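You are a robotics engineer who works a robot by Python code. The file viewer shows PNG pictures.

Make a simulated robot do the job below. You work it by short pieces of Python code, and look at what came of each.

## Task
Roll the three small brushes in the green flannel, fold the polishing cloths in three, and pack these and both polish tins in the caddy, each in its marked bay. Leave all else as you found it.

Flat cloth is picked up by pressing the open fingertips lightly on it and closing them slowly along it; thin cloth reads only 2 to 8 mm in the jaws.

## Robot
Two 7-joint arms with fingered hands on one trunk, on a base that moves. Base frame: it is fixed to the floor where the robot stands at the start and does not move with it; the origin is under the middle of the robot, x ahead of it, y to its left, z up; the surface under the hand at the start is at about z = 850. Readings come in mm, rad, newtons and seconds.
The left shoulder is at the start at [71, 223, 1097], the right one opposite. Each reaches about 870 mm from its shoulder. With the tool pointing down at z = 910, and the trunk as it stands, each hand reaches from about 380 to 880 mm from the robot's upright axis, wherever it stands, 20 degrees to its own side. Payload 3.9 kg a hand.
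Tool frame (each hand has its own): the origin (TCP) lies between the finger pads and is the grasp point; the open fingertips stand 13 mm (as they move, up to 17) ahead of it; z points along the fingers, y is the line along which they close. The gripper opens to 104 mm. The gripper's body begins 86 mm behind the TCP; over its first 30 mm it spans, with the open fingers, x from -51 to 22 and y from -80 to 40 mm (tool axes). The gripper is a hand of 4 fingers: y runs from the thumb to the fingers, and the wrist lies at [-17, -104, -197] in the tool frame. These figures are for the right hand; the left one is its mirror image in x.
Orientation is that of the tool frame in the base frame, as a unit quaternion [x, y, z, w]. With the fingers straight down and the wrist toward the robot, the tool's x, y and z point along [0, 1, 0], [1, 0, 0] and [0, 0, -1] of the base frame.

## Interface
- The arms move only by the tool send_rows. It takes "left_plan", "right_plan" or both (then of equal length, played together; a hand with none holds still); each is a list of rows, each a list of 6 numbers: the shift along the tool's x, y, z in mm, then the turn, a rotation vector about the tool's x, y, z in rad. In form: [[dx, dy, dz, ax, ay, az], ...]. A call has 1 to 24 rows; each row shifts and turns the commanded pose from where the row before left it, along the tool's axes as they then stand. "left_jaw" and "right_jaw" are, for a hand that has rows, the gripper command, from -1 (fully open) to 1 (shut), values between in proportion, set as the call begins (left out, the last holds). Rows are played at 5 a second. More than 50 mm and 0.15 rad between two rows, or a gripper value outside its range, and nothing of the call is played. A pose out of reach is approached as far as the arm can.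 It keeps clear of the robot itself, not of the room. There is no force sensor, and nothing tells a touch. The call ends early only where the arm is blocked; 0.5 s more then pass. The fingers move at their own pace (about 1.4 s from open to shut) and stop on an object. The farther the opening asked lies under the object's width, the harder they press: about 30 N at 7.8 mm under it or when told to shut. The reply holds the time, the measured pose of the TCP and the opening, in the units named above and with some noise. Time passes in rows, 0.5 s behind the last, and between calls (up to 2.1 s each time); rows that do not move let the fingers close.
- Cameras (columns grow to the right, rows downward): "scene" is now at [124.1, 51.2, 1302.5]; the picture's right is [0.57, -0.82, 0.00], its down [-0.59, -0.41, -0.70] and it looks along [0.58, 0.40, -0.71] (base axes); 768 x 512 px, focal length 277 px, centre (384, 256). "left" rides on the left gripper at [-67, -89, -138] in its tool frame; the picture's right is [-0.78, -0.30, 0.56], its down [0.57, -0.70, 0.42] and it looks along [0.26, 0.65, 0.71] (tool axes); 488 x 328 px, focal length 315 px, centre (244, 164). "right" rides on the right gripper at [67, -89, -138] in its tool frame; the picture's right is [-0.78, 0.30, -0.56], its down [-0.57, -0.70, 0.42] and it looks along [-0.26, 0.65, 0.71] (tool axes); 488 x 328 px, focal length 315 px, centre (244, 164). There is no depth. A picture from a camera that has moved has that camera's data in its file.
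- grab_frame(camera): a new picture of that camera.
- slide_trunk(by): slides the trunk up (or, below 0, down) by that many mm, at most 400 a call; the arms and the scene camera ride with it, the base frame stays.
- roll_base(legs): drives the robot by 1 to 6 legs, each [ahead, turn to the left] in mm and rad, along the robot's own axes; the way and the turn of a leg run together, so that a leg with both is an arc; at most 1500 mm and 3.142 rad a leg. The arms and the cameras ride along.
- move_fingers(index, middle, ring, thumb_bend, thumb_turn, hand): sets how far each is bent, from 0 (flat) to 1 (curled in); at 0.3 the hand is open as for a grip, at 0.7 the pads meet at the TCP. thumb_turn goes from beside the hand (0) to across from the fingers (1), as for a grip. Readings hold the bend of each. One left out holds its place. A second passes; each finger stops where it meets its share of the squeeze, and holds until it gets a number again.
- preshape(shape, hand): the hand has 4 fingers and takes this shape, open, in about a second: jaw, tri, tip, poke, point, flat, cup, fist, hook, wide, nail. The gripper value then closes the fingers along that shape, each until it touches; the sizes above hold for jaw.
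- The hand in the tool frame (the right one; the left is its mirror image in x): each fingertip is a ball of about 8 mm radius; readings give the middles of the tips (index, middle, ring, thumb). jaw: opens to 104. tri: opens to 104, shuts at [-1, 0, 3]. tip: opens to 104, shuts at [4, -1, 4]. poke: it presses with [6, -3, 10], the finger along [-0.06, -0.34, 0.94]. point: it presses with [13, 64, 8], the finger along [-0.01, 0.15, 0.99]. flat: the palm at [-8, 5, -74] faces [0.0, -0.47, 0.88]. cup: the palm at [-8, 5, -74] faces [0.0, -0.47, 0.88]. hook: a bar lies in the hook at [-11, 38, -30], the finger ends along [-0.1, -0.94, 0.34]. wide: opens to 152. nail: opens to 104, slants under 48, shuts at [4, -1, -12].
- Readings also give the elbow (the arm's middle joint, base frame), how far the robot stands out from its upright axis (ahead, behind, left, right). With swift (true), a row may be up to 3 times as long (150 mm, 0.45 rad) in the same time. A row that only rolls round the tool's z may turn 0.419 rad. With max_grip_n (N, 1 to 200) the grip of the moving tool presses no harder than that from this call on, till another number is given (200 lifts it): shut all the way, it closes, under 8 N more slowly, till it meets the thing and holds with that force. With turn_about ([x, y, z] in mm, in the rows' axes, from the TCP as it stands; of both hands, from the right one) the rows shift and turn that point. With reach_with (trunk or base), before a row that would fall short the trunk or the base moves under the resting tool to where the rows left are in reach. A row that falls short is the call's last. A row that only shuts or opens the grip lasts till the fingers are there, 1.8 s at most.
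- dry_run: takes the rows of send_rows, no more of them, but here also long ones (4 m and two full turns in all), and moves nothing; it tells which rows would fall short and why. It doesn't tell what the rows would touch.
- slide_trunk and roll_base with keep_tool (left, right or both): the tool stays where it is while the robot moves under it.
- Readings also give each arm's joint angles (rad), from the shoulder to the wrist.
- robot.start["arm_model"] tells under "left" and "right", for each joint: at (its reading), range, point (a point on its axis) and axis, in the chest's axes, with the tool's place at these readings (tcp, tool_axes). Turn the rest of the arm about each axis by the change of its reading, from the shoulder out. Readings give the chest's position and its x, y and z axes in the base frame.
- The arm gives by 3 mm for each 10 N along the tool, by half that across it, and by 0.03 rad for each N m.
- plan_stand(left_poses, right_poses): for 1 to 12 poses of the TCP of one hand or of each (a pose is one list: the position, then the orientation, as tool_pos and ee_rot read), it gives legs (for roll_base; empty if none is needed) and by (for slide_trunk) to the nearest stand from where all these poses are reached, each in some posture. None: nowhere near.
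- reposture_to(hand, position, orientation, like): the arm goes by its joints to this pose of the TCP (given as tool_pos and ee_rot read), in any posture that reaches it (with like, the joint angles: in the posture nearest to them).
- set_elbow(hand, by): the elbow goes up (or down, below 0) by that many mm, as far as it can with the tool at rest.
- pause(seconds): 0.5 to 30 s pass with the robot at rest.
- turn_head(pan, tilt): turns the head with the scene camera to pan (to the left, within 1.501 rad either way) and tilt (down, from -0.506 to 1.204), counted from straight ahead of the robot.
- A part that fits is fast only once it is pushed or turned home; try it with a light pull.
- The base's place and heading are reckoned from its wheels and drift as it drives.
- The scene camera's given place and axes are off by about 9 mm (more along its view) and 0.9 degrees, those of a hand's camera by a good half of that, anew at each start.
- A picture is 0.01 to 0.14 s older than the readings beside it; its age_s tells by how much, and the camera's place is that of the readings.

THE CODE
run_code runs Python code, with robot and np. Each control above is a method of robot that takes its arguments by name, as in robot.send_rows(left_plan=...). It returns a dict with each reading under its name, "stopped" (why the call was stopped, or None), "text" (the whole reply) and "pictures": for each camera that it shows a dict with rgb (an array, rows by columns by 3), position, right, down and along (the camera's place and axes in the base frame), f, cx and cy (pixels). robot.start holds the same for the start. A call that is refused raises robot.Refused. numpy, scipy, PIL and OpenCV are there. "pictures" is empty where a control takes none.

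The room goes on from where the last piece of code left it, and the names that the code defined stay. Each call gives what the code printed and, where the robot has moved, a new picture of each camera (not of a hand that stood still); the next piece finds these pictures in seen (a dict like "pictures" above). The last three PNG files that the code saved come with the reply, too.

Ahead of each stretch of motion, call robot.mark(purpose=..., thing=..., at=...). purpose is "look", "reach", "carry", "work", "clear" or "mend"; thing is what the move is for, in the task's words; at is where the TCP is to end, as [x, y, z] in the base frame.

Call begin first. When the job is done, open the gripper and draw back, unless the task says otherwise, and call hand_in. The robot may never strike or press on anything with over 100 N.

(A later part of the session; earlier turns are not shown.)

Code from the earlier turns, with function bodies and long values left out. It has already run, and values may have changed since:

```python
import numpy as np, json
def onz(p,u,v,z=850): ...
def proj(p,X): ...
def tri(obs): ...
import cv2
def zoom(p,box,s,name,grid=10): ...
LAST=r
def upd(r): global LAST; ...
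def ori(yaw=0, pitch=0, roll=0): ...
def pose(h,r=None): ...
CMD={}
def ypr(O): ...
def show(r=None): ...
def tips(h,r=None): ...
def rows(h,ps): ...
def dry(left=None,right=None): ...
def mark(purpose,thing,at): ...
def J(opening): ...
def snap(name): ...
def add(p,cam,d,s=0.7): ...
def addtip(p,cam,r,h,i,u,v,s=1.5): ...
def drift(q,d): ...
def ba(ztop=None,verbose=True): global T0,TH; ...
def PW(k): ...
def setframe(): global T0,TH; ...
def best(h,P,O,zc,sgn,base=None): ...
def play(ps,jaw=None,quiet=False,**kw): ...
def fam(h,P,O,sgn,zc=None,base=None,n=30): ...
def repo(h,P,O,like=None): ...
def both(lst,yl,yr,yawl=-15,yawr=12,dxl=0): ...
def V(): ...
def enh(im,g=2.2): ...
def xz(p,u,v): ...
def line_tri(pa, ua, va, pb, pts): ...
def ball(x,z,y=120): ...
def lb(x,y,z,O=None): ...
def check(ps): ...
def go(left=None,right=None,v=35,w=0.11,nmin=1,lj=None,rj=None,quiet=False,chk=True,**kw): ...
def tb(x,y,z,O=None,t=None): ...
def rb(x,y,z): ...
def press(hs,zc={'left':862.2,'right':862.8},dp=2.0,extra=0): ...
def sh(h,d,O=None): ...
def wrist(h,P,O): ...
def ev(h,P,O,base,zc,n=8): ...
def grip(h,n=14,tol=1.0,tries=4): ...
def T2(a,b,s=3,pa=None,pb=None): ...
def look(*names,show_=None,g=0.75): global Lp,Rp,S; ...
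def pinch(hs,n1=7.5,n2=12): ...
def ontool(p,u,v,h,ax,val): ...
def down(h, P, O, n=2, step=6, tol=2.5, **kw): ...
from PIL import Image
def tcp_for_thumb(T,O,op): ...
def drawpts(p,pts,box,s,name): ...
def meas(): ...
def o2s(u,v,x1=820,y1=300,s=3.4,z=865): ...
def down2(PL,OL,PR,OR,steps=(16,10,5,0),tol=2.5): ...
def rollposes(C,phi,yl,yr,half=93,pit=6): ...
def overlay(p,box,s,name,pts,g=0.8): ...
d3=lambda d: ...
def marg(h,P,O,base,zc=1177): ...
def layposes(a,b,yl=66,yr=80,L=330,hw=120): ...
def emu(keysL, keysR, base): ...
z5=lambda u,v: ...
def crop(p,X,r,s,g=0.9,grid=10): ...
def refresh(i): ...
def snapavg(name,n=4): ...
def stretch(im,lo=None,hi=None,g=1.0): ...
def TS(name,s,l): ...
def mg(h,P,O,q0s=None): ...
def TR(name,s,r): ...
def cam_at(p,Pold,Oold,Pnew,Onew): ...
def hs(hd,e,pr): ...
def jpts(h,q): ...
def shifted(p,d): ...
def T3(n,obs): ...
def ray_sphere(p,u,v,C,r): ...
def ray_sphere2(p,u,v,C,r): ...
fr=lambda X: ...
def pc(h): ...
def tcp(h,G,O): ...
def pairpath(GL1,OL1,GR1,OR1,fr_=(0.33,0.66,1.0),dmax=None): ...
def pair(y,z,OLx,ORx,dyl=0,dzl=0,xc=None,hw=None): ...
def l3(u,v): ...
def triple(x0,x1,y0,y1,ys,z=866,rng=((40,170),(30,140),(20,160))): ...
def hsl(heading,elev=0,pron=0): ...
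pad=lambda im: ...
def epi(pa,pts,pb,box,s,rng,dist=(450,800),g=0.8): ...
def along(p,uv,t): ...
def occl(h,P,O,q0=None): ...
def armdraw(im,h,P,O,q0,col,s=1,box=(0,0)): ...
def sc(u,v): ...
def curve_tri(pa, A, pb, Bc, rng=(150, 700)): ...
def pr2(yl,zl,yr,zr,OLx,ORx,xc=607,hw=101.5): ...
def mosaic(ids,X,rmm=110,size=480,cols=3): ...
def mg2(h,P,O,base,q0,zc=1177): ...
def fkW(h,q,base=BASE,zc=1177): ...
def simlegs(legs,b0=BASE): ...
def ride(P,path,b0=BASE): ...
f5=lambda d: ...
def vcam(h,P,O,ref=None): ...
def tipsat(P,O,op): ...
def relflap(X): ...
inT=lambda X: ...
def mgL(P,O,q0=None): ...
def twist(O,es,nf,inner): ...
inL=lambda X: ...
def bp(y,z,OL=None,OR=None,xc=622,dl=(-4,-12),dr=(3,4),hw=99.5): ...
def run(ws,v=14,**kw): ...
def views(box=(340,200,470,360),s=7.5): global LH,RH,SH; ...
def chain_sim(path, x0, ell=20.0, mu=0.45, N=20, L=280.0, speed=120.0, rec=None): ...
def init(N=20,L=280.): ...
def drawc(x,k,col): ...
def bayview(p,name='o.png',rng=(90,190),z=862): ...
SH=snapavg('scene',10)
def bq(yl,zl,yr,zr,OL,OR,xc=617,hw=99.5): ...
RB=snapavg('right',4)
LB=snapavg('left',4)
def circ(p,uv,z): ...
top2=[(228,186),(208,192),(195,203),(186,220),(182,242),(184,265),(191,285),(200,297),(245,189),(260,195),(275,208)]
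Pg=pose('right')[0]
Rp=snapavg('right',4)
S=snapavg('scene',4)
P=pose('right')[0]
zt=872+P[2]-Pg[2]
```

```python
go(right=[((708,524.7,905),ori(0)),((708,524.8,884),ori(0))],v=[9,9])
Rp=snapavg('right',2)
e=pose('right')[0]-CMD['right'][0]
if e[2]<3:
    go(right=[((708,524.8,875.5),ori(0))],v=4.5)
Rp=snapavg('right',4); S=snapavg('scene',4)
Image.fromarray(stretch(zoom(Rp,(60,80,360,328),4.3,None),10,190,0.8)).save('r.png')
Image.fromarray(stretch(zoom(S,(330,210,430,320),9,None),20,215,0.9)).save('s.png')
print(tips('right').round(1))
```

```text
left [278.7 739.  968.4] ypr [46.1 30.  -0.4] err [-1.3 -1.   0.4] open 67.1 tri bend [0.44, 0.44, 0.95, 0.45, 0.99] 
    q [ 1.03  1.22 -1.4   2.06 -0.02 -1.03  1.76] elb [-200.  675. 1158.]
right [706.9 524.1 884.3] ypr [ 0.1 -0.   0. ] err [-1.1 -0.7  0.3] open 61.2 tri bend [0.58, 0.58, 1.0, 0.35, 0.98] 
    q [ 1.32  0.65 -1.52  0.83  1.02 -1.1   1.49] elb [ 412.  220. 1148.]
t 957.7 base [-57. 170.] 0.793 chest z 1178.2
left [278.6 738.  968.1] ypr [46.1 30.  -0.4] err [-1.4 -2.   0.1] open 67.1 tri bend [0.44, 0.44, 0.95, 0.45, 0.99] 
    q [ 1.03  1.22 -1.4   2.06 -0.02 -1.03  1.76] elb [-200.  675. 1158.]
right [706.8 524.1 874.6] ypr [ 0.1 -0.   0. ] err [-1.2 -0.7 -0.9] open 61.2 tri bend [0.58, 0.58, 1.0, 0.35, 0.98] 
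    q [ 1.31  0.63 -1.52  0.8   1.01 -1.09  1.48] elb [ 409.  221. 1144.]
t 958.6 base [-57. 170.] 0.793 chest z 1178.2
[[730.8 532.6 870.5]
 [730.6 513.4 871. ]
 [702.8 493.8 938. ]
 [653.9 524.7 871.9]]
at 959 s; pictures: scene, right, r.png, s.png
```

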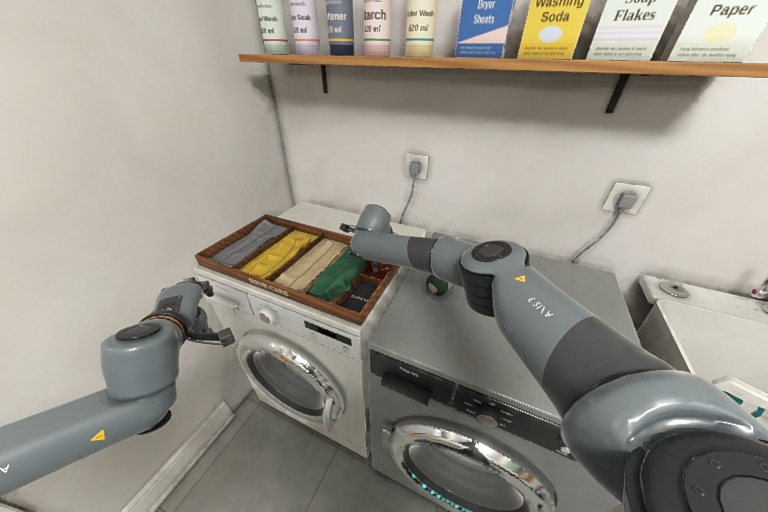

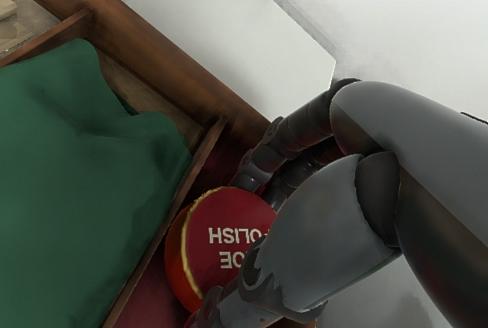

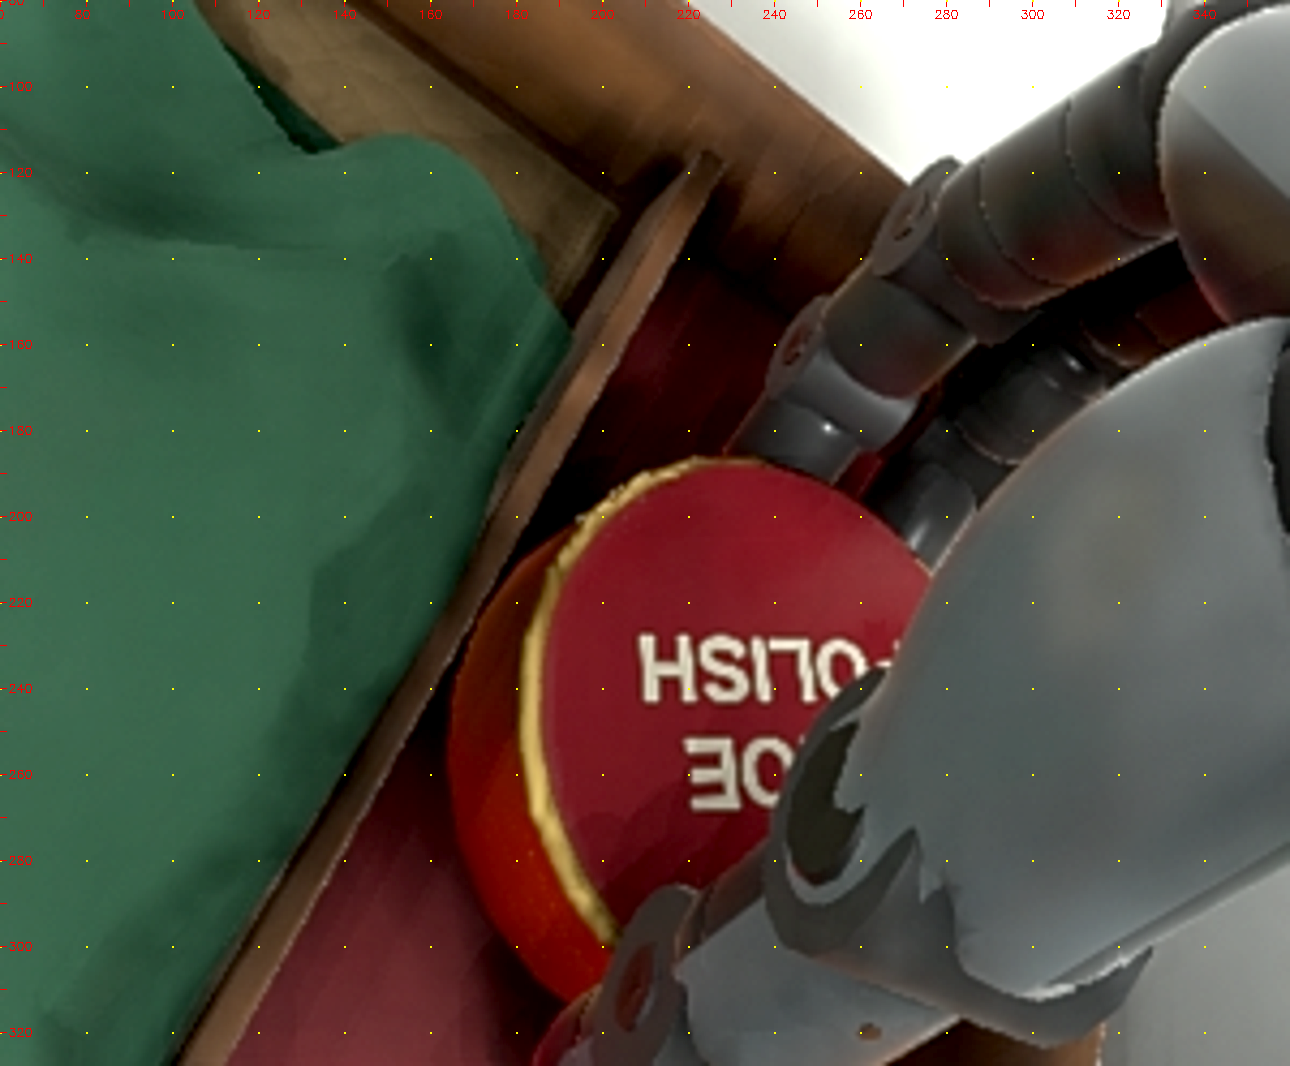

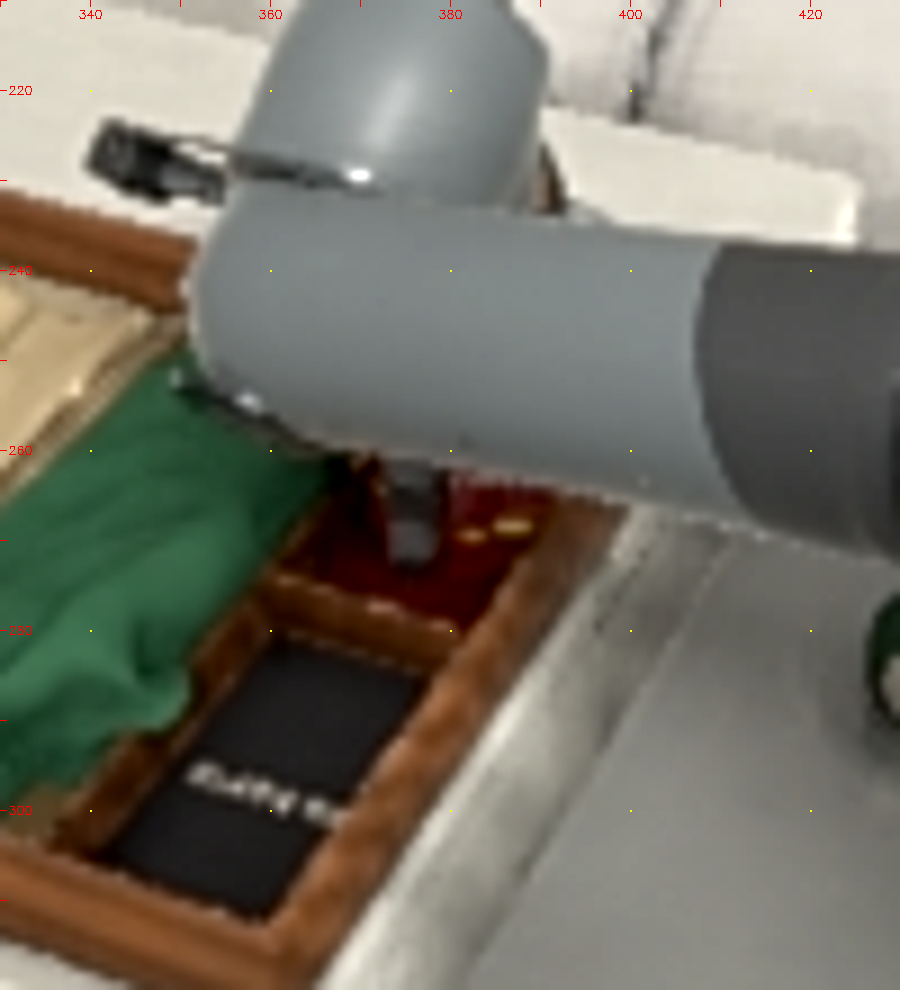

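```python
mark('clear','red polish tin',(707,524,925))
upd(robot.move_fingers(hand='right',index=0.5,middle=0.5,thumb_bend=0.28)); print(tips('right').round(1),LAST['right_bend'])
T=tips('right')
assert T[0,0]>736 and T[1,0]>736 and T[3,0]<650.5
go(right=[((707,524.5,895),ori(0)),((704,520,930),ori(0))],v=[14,25])
Rp=snapavg('right',4); S=snapavg('scene',4)
Image.fromarray(stretch(zoom(Rp,(60,80,360,328),4.3,None),10,190,0.8)).save('r.png')
Image.fromarray(stretch(zoom(S,(330,210,430,320),9,None),20,215,0.9)).save('s.png')
```

```text
[[741.9 534.1 872.2]
 [741.6 513.4 872.1]
 [703.6 494.4 939.8]
 [645.1 523.3 877. ]] [0.5, 0.5, 1.0, 0.3, 0.99]
left [278.4 737.9 968.1] ypr [46.1 30.  -0.4] err [-1.6 -2.1  0.1] open 67.1 tri bend [0.44, 0.44, 0.95, 0.45, 0.99] 
    q [ 1.03  1.22 -1.4   2.06 -0.02 -1.03  1.76] elb [-200.  675. 1158.]
right [704.8 520.  930.8] ypr [ 0.1 -0.   0. ] err [0.8 0.  0.8] open 80.9 fingers bend [0.5, 0.5, 1.0, 0.34, 0.99] 
    q [ 1.36  0.74 -1.47  0.97  1.01 -1.19  1.48] elb [ 426.  199. 1169.]
t 960.7 base [-57. 170.] 0.793 chest z 1178.2
at 961 s; pictures: scene, right, r.png, s.png
```

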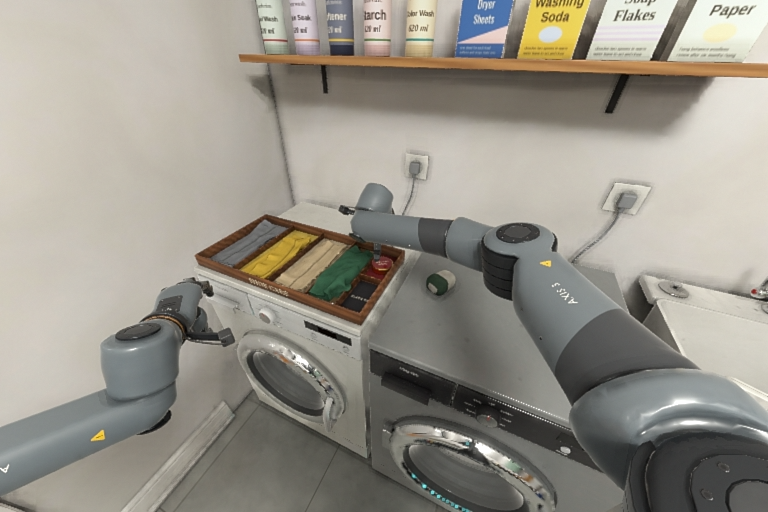

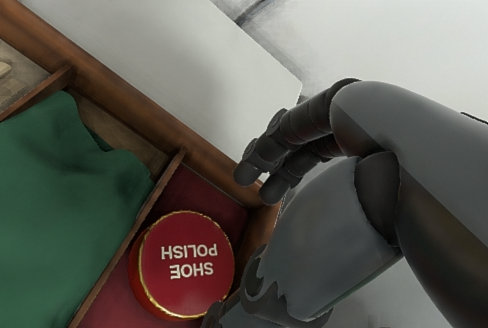

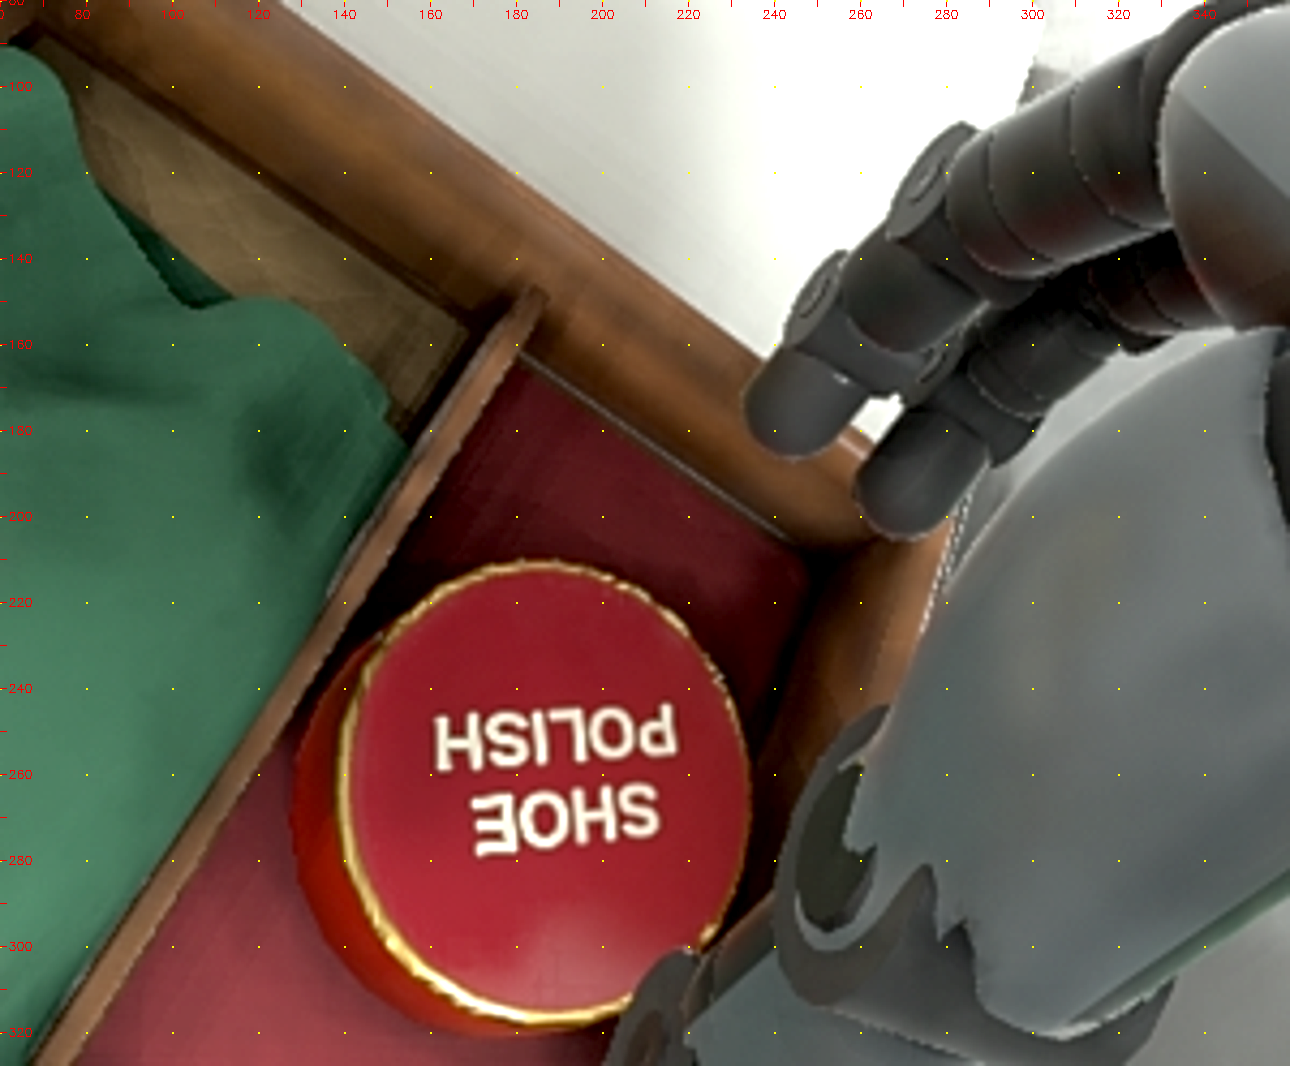

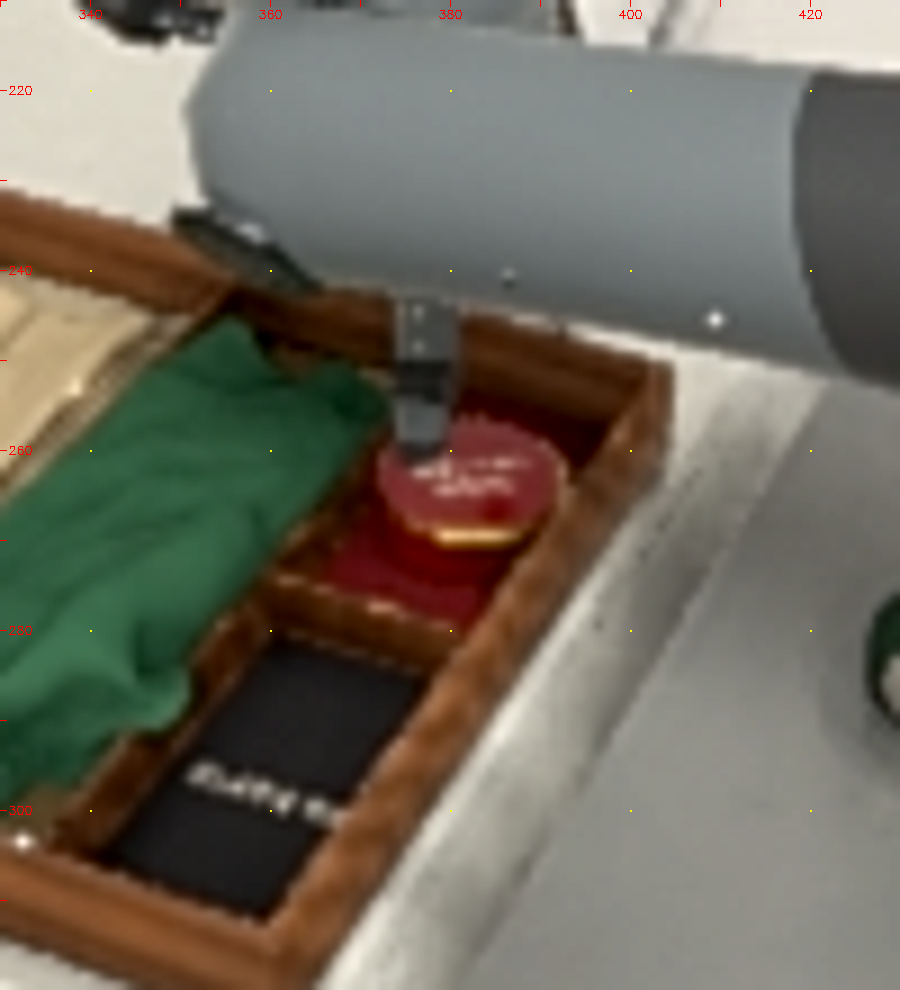

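```python
pts={}
for i,(u,v) in enumerate([(280,209),(282.5,222),(280,235),(275,240),(268,241)]):
    for z in (876,880,884,888):
        X=onz(LB,u,v,z); pts['%d_%d'%(i,z-800)]=X
        print(i,z,X.round(1),proj(S,X).round(1),proj(SH,X+[-1.5,4,0]).round(1))
im=stretch(zoom(S,(335,275,365,305),32,None,grid=0),20,200,0.8).copy()
for k,X in pts.items():
    u,v=proj(S,X); c=(int((u-335)*32),int((v-275)*32)); cv2.circle(im,c,3,{'76':(255,0,0),'80':(255,255,0),'84':(0,255,255),'88':(255,255,255)}[k[2:]],-1)
Image.fromarray(im).save('s.png')
im=stretch(zoom(SH,(405,312,435,342),32,None,grid=0),20,200,0.8).copy()
for k,X in pts.items():
    u,v=proj(SH,X+[-1.5,4,0]); c=(int((u-405)*32),int((v-312)*32)); cv2.circle(im,c,3,{'76':(255,0,0),'80':(255,255,0),'84':(0,255,255),'88':(255,255,255)}[k[2:]],-1)
Image.fromarray(im).save('r.png')
Image.fromarray(stretch(zoom(LB,(240,170,320,280),10,None,grid=5),5,170,0.75)).save('l.png')
```

```text
0 876 [566.6 570.2 876. ] [349.  284.5] [421.2 322. ]
0 880 [564.2 566.3 880. ] [349.7 284.3] [422.3 322.3]
0 884 [561.7 562.3 884. ] [350.4 284.2] [423.4 322.6]
0 888 [559.3 558.4 888. ] [351.2 284. ] [424.5 322.9]
1 876 [553.2 561.6 876. ] [349.3 288.2] [421.7 327.2]
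1 880 [551.1 557.8 880. ] [350.1 288. ] [422.8 327.4]
1 884 [548.9 554.1 884. ] [350.8 287.8] [423.9 327.6]
1 888 [546.7 550.3 888. ] [351.5 287.6] [425.  327.9]
2 876 [540.6 559.  876. ] [347.9 291.4] [420.  331.2]
2 880 [538.6 555.3 880. ] [348.6 291.1] [421.2 331.3]
2 884 [536.7 551.6 884. ] [349.4 290.8] [422.3 331.5]
2 888 [534.8 547.9 888. ] [350.2 290.6] [423.5 331.7]
3 876 [535.5 562.4 876. ] [345.9 292.2] [417.7 331.9]
3 880 [533.7 558.6 880. ] [346.7 291.9] [418.9 332. ]
3 884 [531.9 554.9 884. ] [347.5 291.6] [420.1 332.2]
3 888 [530.1 551.1 888. ] [348.3 291.3] [421.3 332.3]
4 876 [533.9 569.8 876. ] [343.3 291.8] [414.6 330.8]
4 880 [532.1 565.9 880. ] [344.1 291.5] [415.8 331. ]
4 884 [530.3 561.9 884. ] [344.9 291.2] [417.1 331.2]
4 888 [528.6 558.  888. ] [345.7 291. ] [418.3 331.4]
at 961 s; pictures: s.png, r.png, l.png
```

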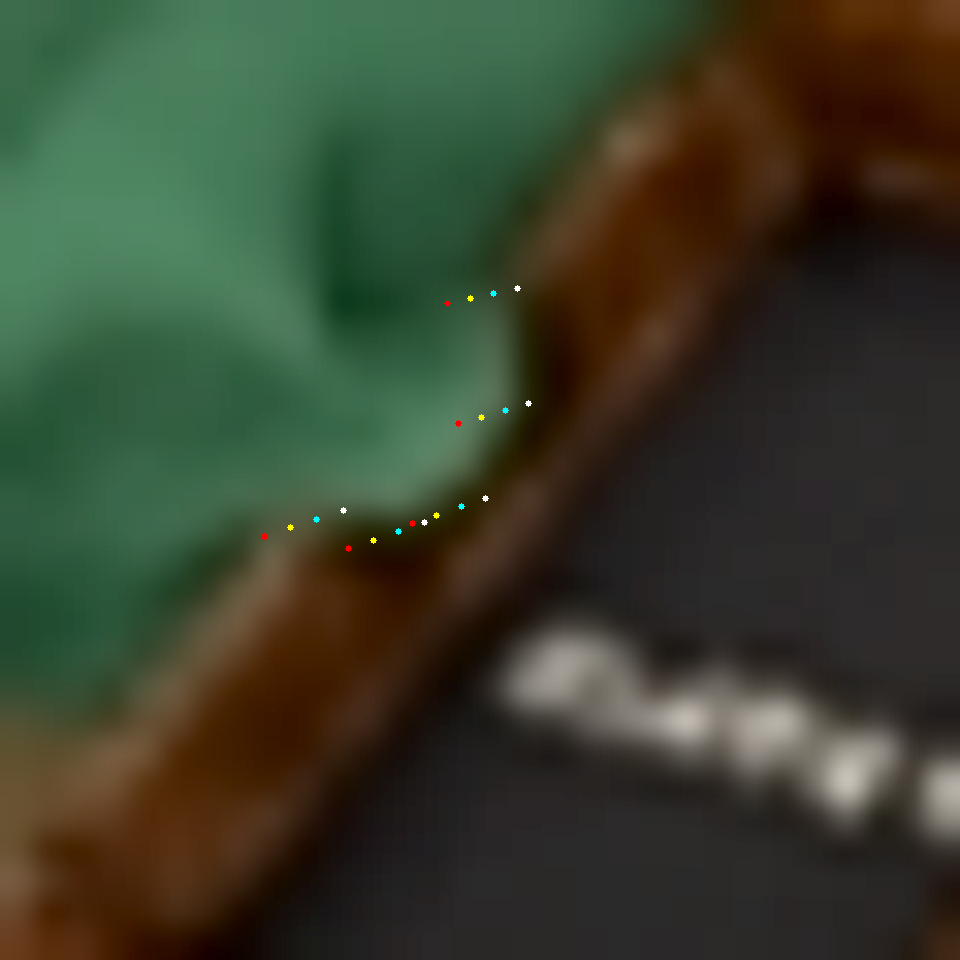

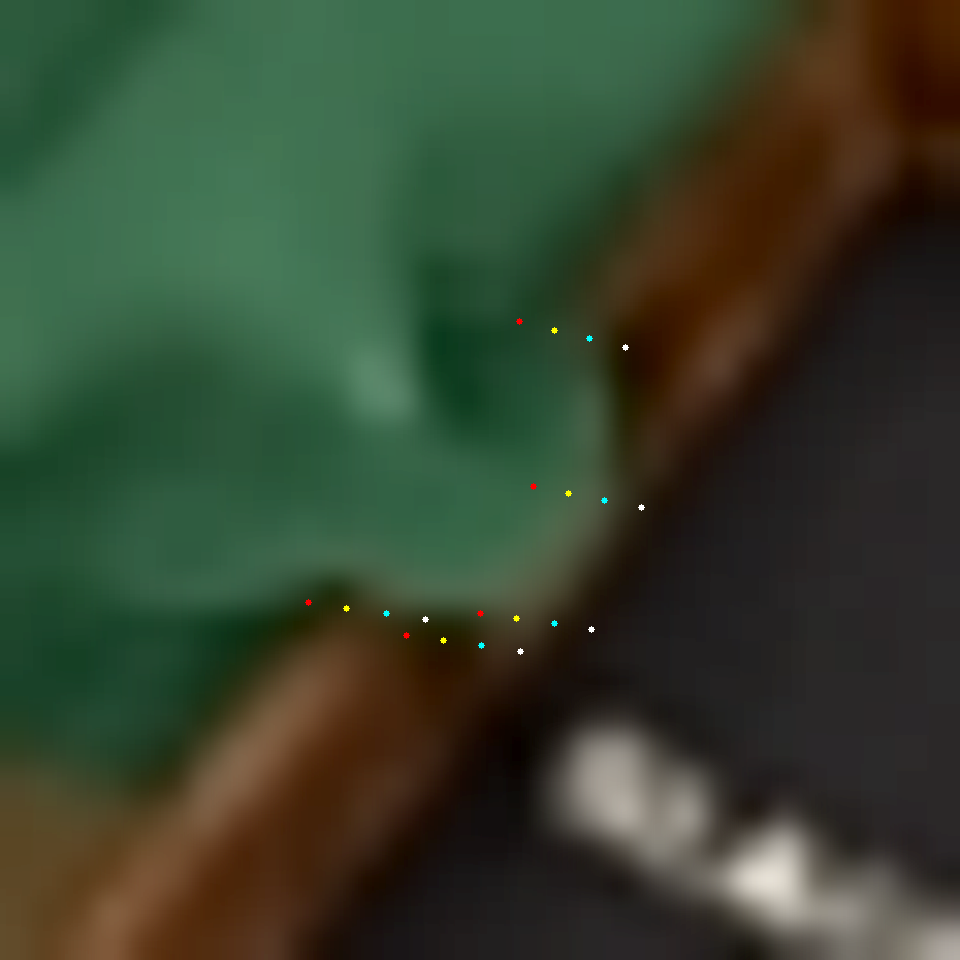

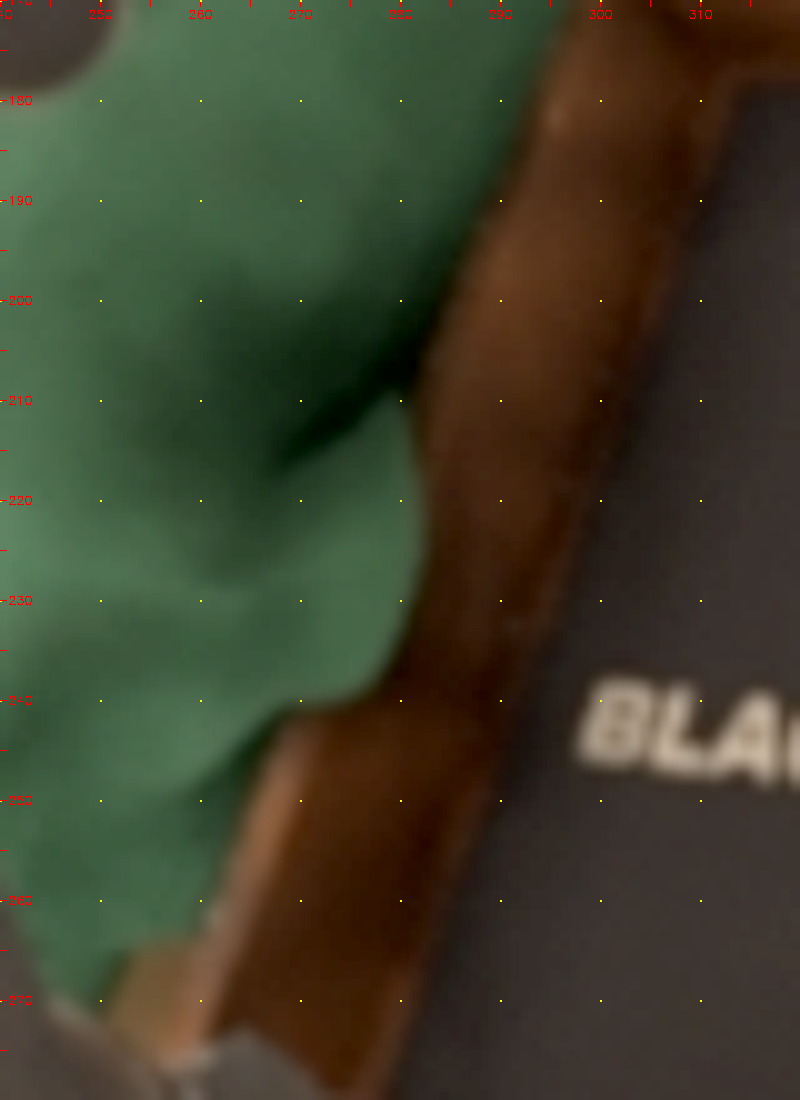

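```python
Ob=ori(-12)
Pb=np.array([646,-64.5,867.])+Ob.apply([0,8,0])
mark('reach','black polish tin',Pb)
go(right=[((692,420,962),ori(0)),((662,70,965),ori(-9)),(Pb+[1.3,1.5,58],Ob)],v=[40,46,36],rj=J(94))
S=snapavg('scene',3); Rp=snapavg('right',4)
Image.fromarray(stretch(zoom(Rp,(130,170,290,328),7,None,grid=5),10,170,0.8)).save('r.png')
print(tips('right').round(1))
```

```text
left [278.5 737.8 968.1] ypr [46.1 30.  -0.4] err [-1.5 -2.2  0.1] open 67.1 tri bend [0.44, 0.44, 0.95, 0.45, 0.99] 
    q [ 1.03  1.22 -1.4   2.06 -0.01 -1.03  1.76] elb [-199.  678. 1154.]
right [656.1 -65.9 924.9] ypr [-12.   -0.1  -0.1] err [ 1.  -1.2 -0.1] open 92.0 tri bend [0.34, 0.34, 0.95, 0.36, 0.98] 
    q [ 0.98  2.33 -1.81  2.05  0.87 -0.51  1.56] elb [ 269. -155. 1317.]
t 964.4 base [-57. 170.] 0.793 chest z 1176.6
[[711.4 -64.6 921.1]
 [707.  -88.5 920.9]
 [643.1 -93.7 978.3]
 [602.7 -54.  921.2]]
at 964 s; pictures: scene, right, r.png
```

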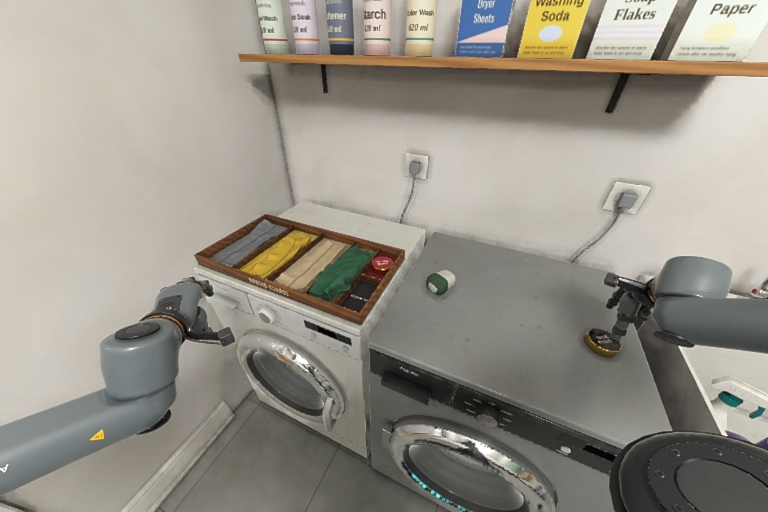

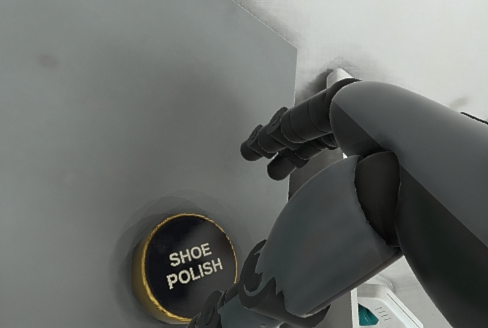

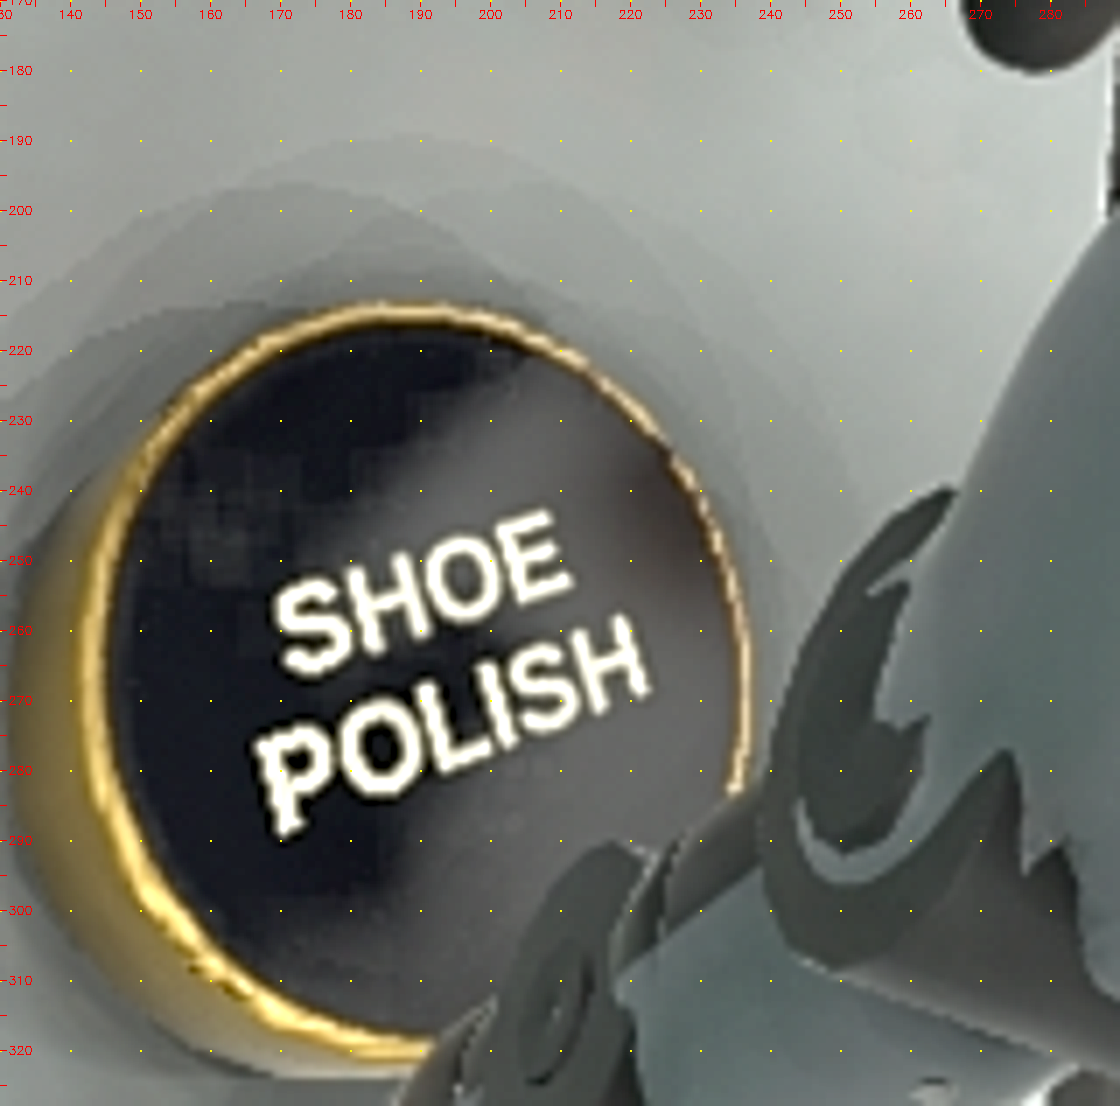

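```python
topb=[(188,212.7),(205,216),(221,227),(232,245),(237.5,268),(236,282),(187,321.7),(170,317.5),(156,306),(145,287),(141.3,265),(146,243),(157,225),(170,216.5)]
for z in (869,872,875): print(z,circ(Rp,topb,z))
print(tri([(Rp,191.5,264),(S,604.5,339.5)]))
botb=[(136,250),(131.5,268),(133,288),(141,305),(153,318),(168,324)]
c=circ(Rp,topb,872)[0]
for z in (851,854,857): print(z,[round(float(np.linalg.norm(onz(Rp,u,v,z)[:2]-c)),1) for u,v in botb])
P,O=pose('right'); print(O.inv().apply(np.r_[c,0]-np.r_[P[:2],0]))
```

```text
869 (array([646. , -65.4]), np.float64(34.4), array([ 0. ,  0.2,  0.2, -0.5,  0. , -0.1, -0. ,  0.4,  0.1, -0.1, -0.2,
       -0.4,  0.3,  0.1]))
872 (array([645.1, -64.1]), np.float64(33.8), array([ 0. ,  0.2,  0.2, -0.5,  0. , -0.1, -0. ,  0.4,  0.1, -0.1, -0.2,
       -0.4,  0.2,  0.1]))
875 (array([644.1, -62.8]), np.float64(33.3), array([ 0. ,  0.2,  0.2, -0.5,  0. , -0.1, -0. ,  0.4,  0.1, -0.1, -0.2,
       -0.4,  0.2,  0.1]))
(array([643.13792934, -62.3207618 , 875.35993601]), [array([1.1, 0.5]), array([-0.4, -0.1])])
851 [33.2, 33.1, 33.4, 33.6, 34.4, 34.4]
854 [33.8, 34.0, 34.4, 34.5, 35.1, 34.8]
857 [34.4, 34.8, 35.3, 35.4, 35.7, 35.2]
[ -0.54981381 -11.1605034    0.01771614]
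at 964 s; pictures: none, as the robot has not moved
```

```python
mark('reach','black polish tin',(652,-65.5,867))
go(right=[((651.2,-64.5,892),Ob),((651.2,-64.5,867),Ob)],v=[18,10])
go(right=[CMD['right']],rj=1,max_grip_n=14)
print(tips('right').round(1))
Rp=snapavg('right',3); Image.fromarray(stretch(zoom(Rp,(130,100,360,328),4.5,None),10,170,0.8)).save('r.png')
```

```text
left [278.6 737.9 968.2] ypr [46.1 30.  -0.4] err [-1.4 -2.1  0.2] open 67.1 tri bend [0.44, 0.44, 0.95, 0.45, 0.99] 
    q [ 1.03  1.22 -1.4   2.06 -0.01 -1.03  1.76] elb [-199.  678. 1154.]
right [652.  -65.9 866.7] ypr [-12.   -0.1  -0.1] err [ 0.8 -1.4 -0.3] open 92.0 tri bend [0.34, 0.34, 0.95, 0.36, 0.98] 
    q [ 1.02  2.21 -2.    1.96  0.56 -0.44  1.86] elb [ 297. -149. 1295.]
t 965.9 base [-57. 170.] 0.793 chest z 1176.6
left [278.4 737.8 968.2] ypr [46.1 30.  -0.4] err [-1.6 -2.2  0.2] open 67.1 tri bend [0.44, 0.44, 0.95, 0.45, 0.99] 
    q [ 1.03  1.22 -1.4   2.06 -0.01 -1.03  1.76] elb [-199.  678. 1154.]
right [652.1 -65.9 867.2] ypr [-12.  -0.   0.] err [ 0.9 -1.4  0.2] open 63.7 tri bend [0.48, 0.48, 0.96, 0.44, 0.99] 
    q [ 1.02  2.21 -2.    1.96  0.56 -0.44  1.86] elb [ 297. -149. 1295.]
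t 967.8 base [-57. 170.] 0.793 chest z 1176.6
[[689.9 -63.8 863.2]
 [684.9 -84.3 862.4]
 [639.6 -93.  921.7]
 [611.3 -57.  864.2]]
at 968 s; pictures: scene, right, r.png
```

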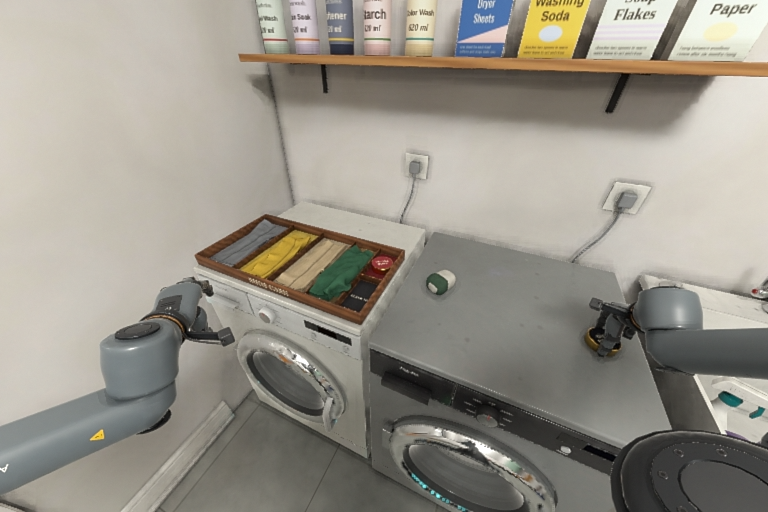

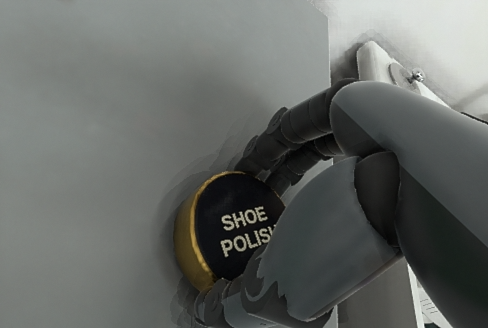

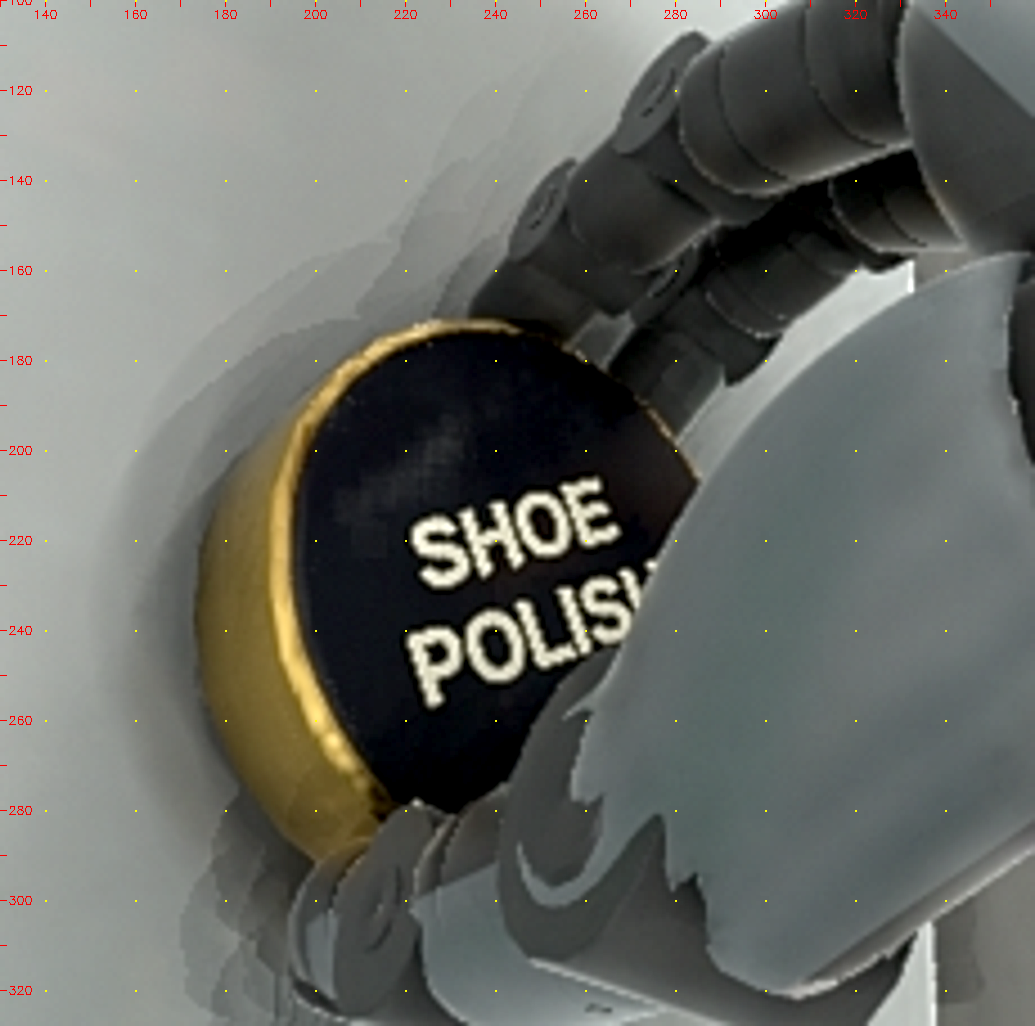

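```python
Pg=pose('right')[0]
mark('carry','black polish tin',(562,524,876))
go(right=[((651,-62,895),Ob),((635,30,948),ori(-9)),((575,440,950),ori(0)),((563,524.5,915),ori(0))],v=[12,32,42,26])
Rp=snapavg('right',4); S=snapavg('scene',4)
Image.fromarray(stretch(zoom(Rp,(60,80,360,328),4.3,None),10,190,0.8)).save('r.png')
Image.fromarray(stretch(zoom(S,(310,230,410,330),9,None),20,215,0.9)).save('s.png')
print(tips('right').round(1))
```

```text
left [278.6 737.9 968.1] ypr [46.1 30.  -0.4] err [-1.4 -2.1  0.1] open 67.1 tri bend [0.44, 0.44, 0.95, 0.45, 0.99] 
    q [ 1.03  1.22 -1.4   2.07 -0.   -1.03  1.75] elb [-202.  675. 1153.]
right [562.  523.5 913.1] ypr [0.2 0.2 0.1] err [-1.  -1.  -1.9] open 60.8 tri bend [0.48, 0.48, 1.0, 0.45, 0.99] 
    q [ 1.36  0.89 -1.52  1.58  0.92 -1.42  1.9 ] elb [ 439.  161. 1181.]
t 972.6 base [-57. 170.] 0.793 chest z 1173.9
[[597.8 533.5 908.7]
 [597.9 512.5 908.4]
 [556.6 494.1 976.6]
 [520.9 523.2 909.9]]
at 973 s; pictures: scene, right, r.png, s.png
```

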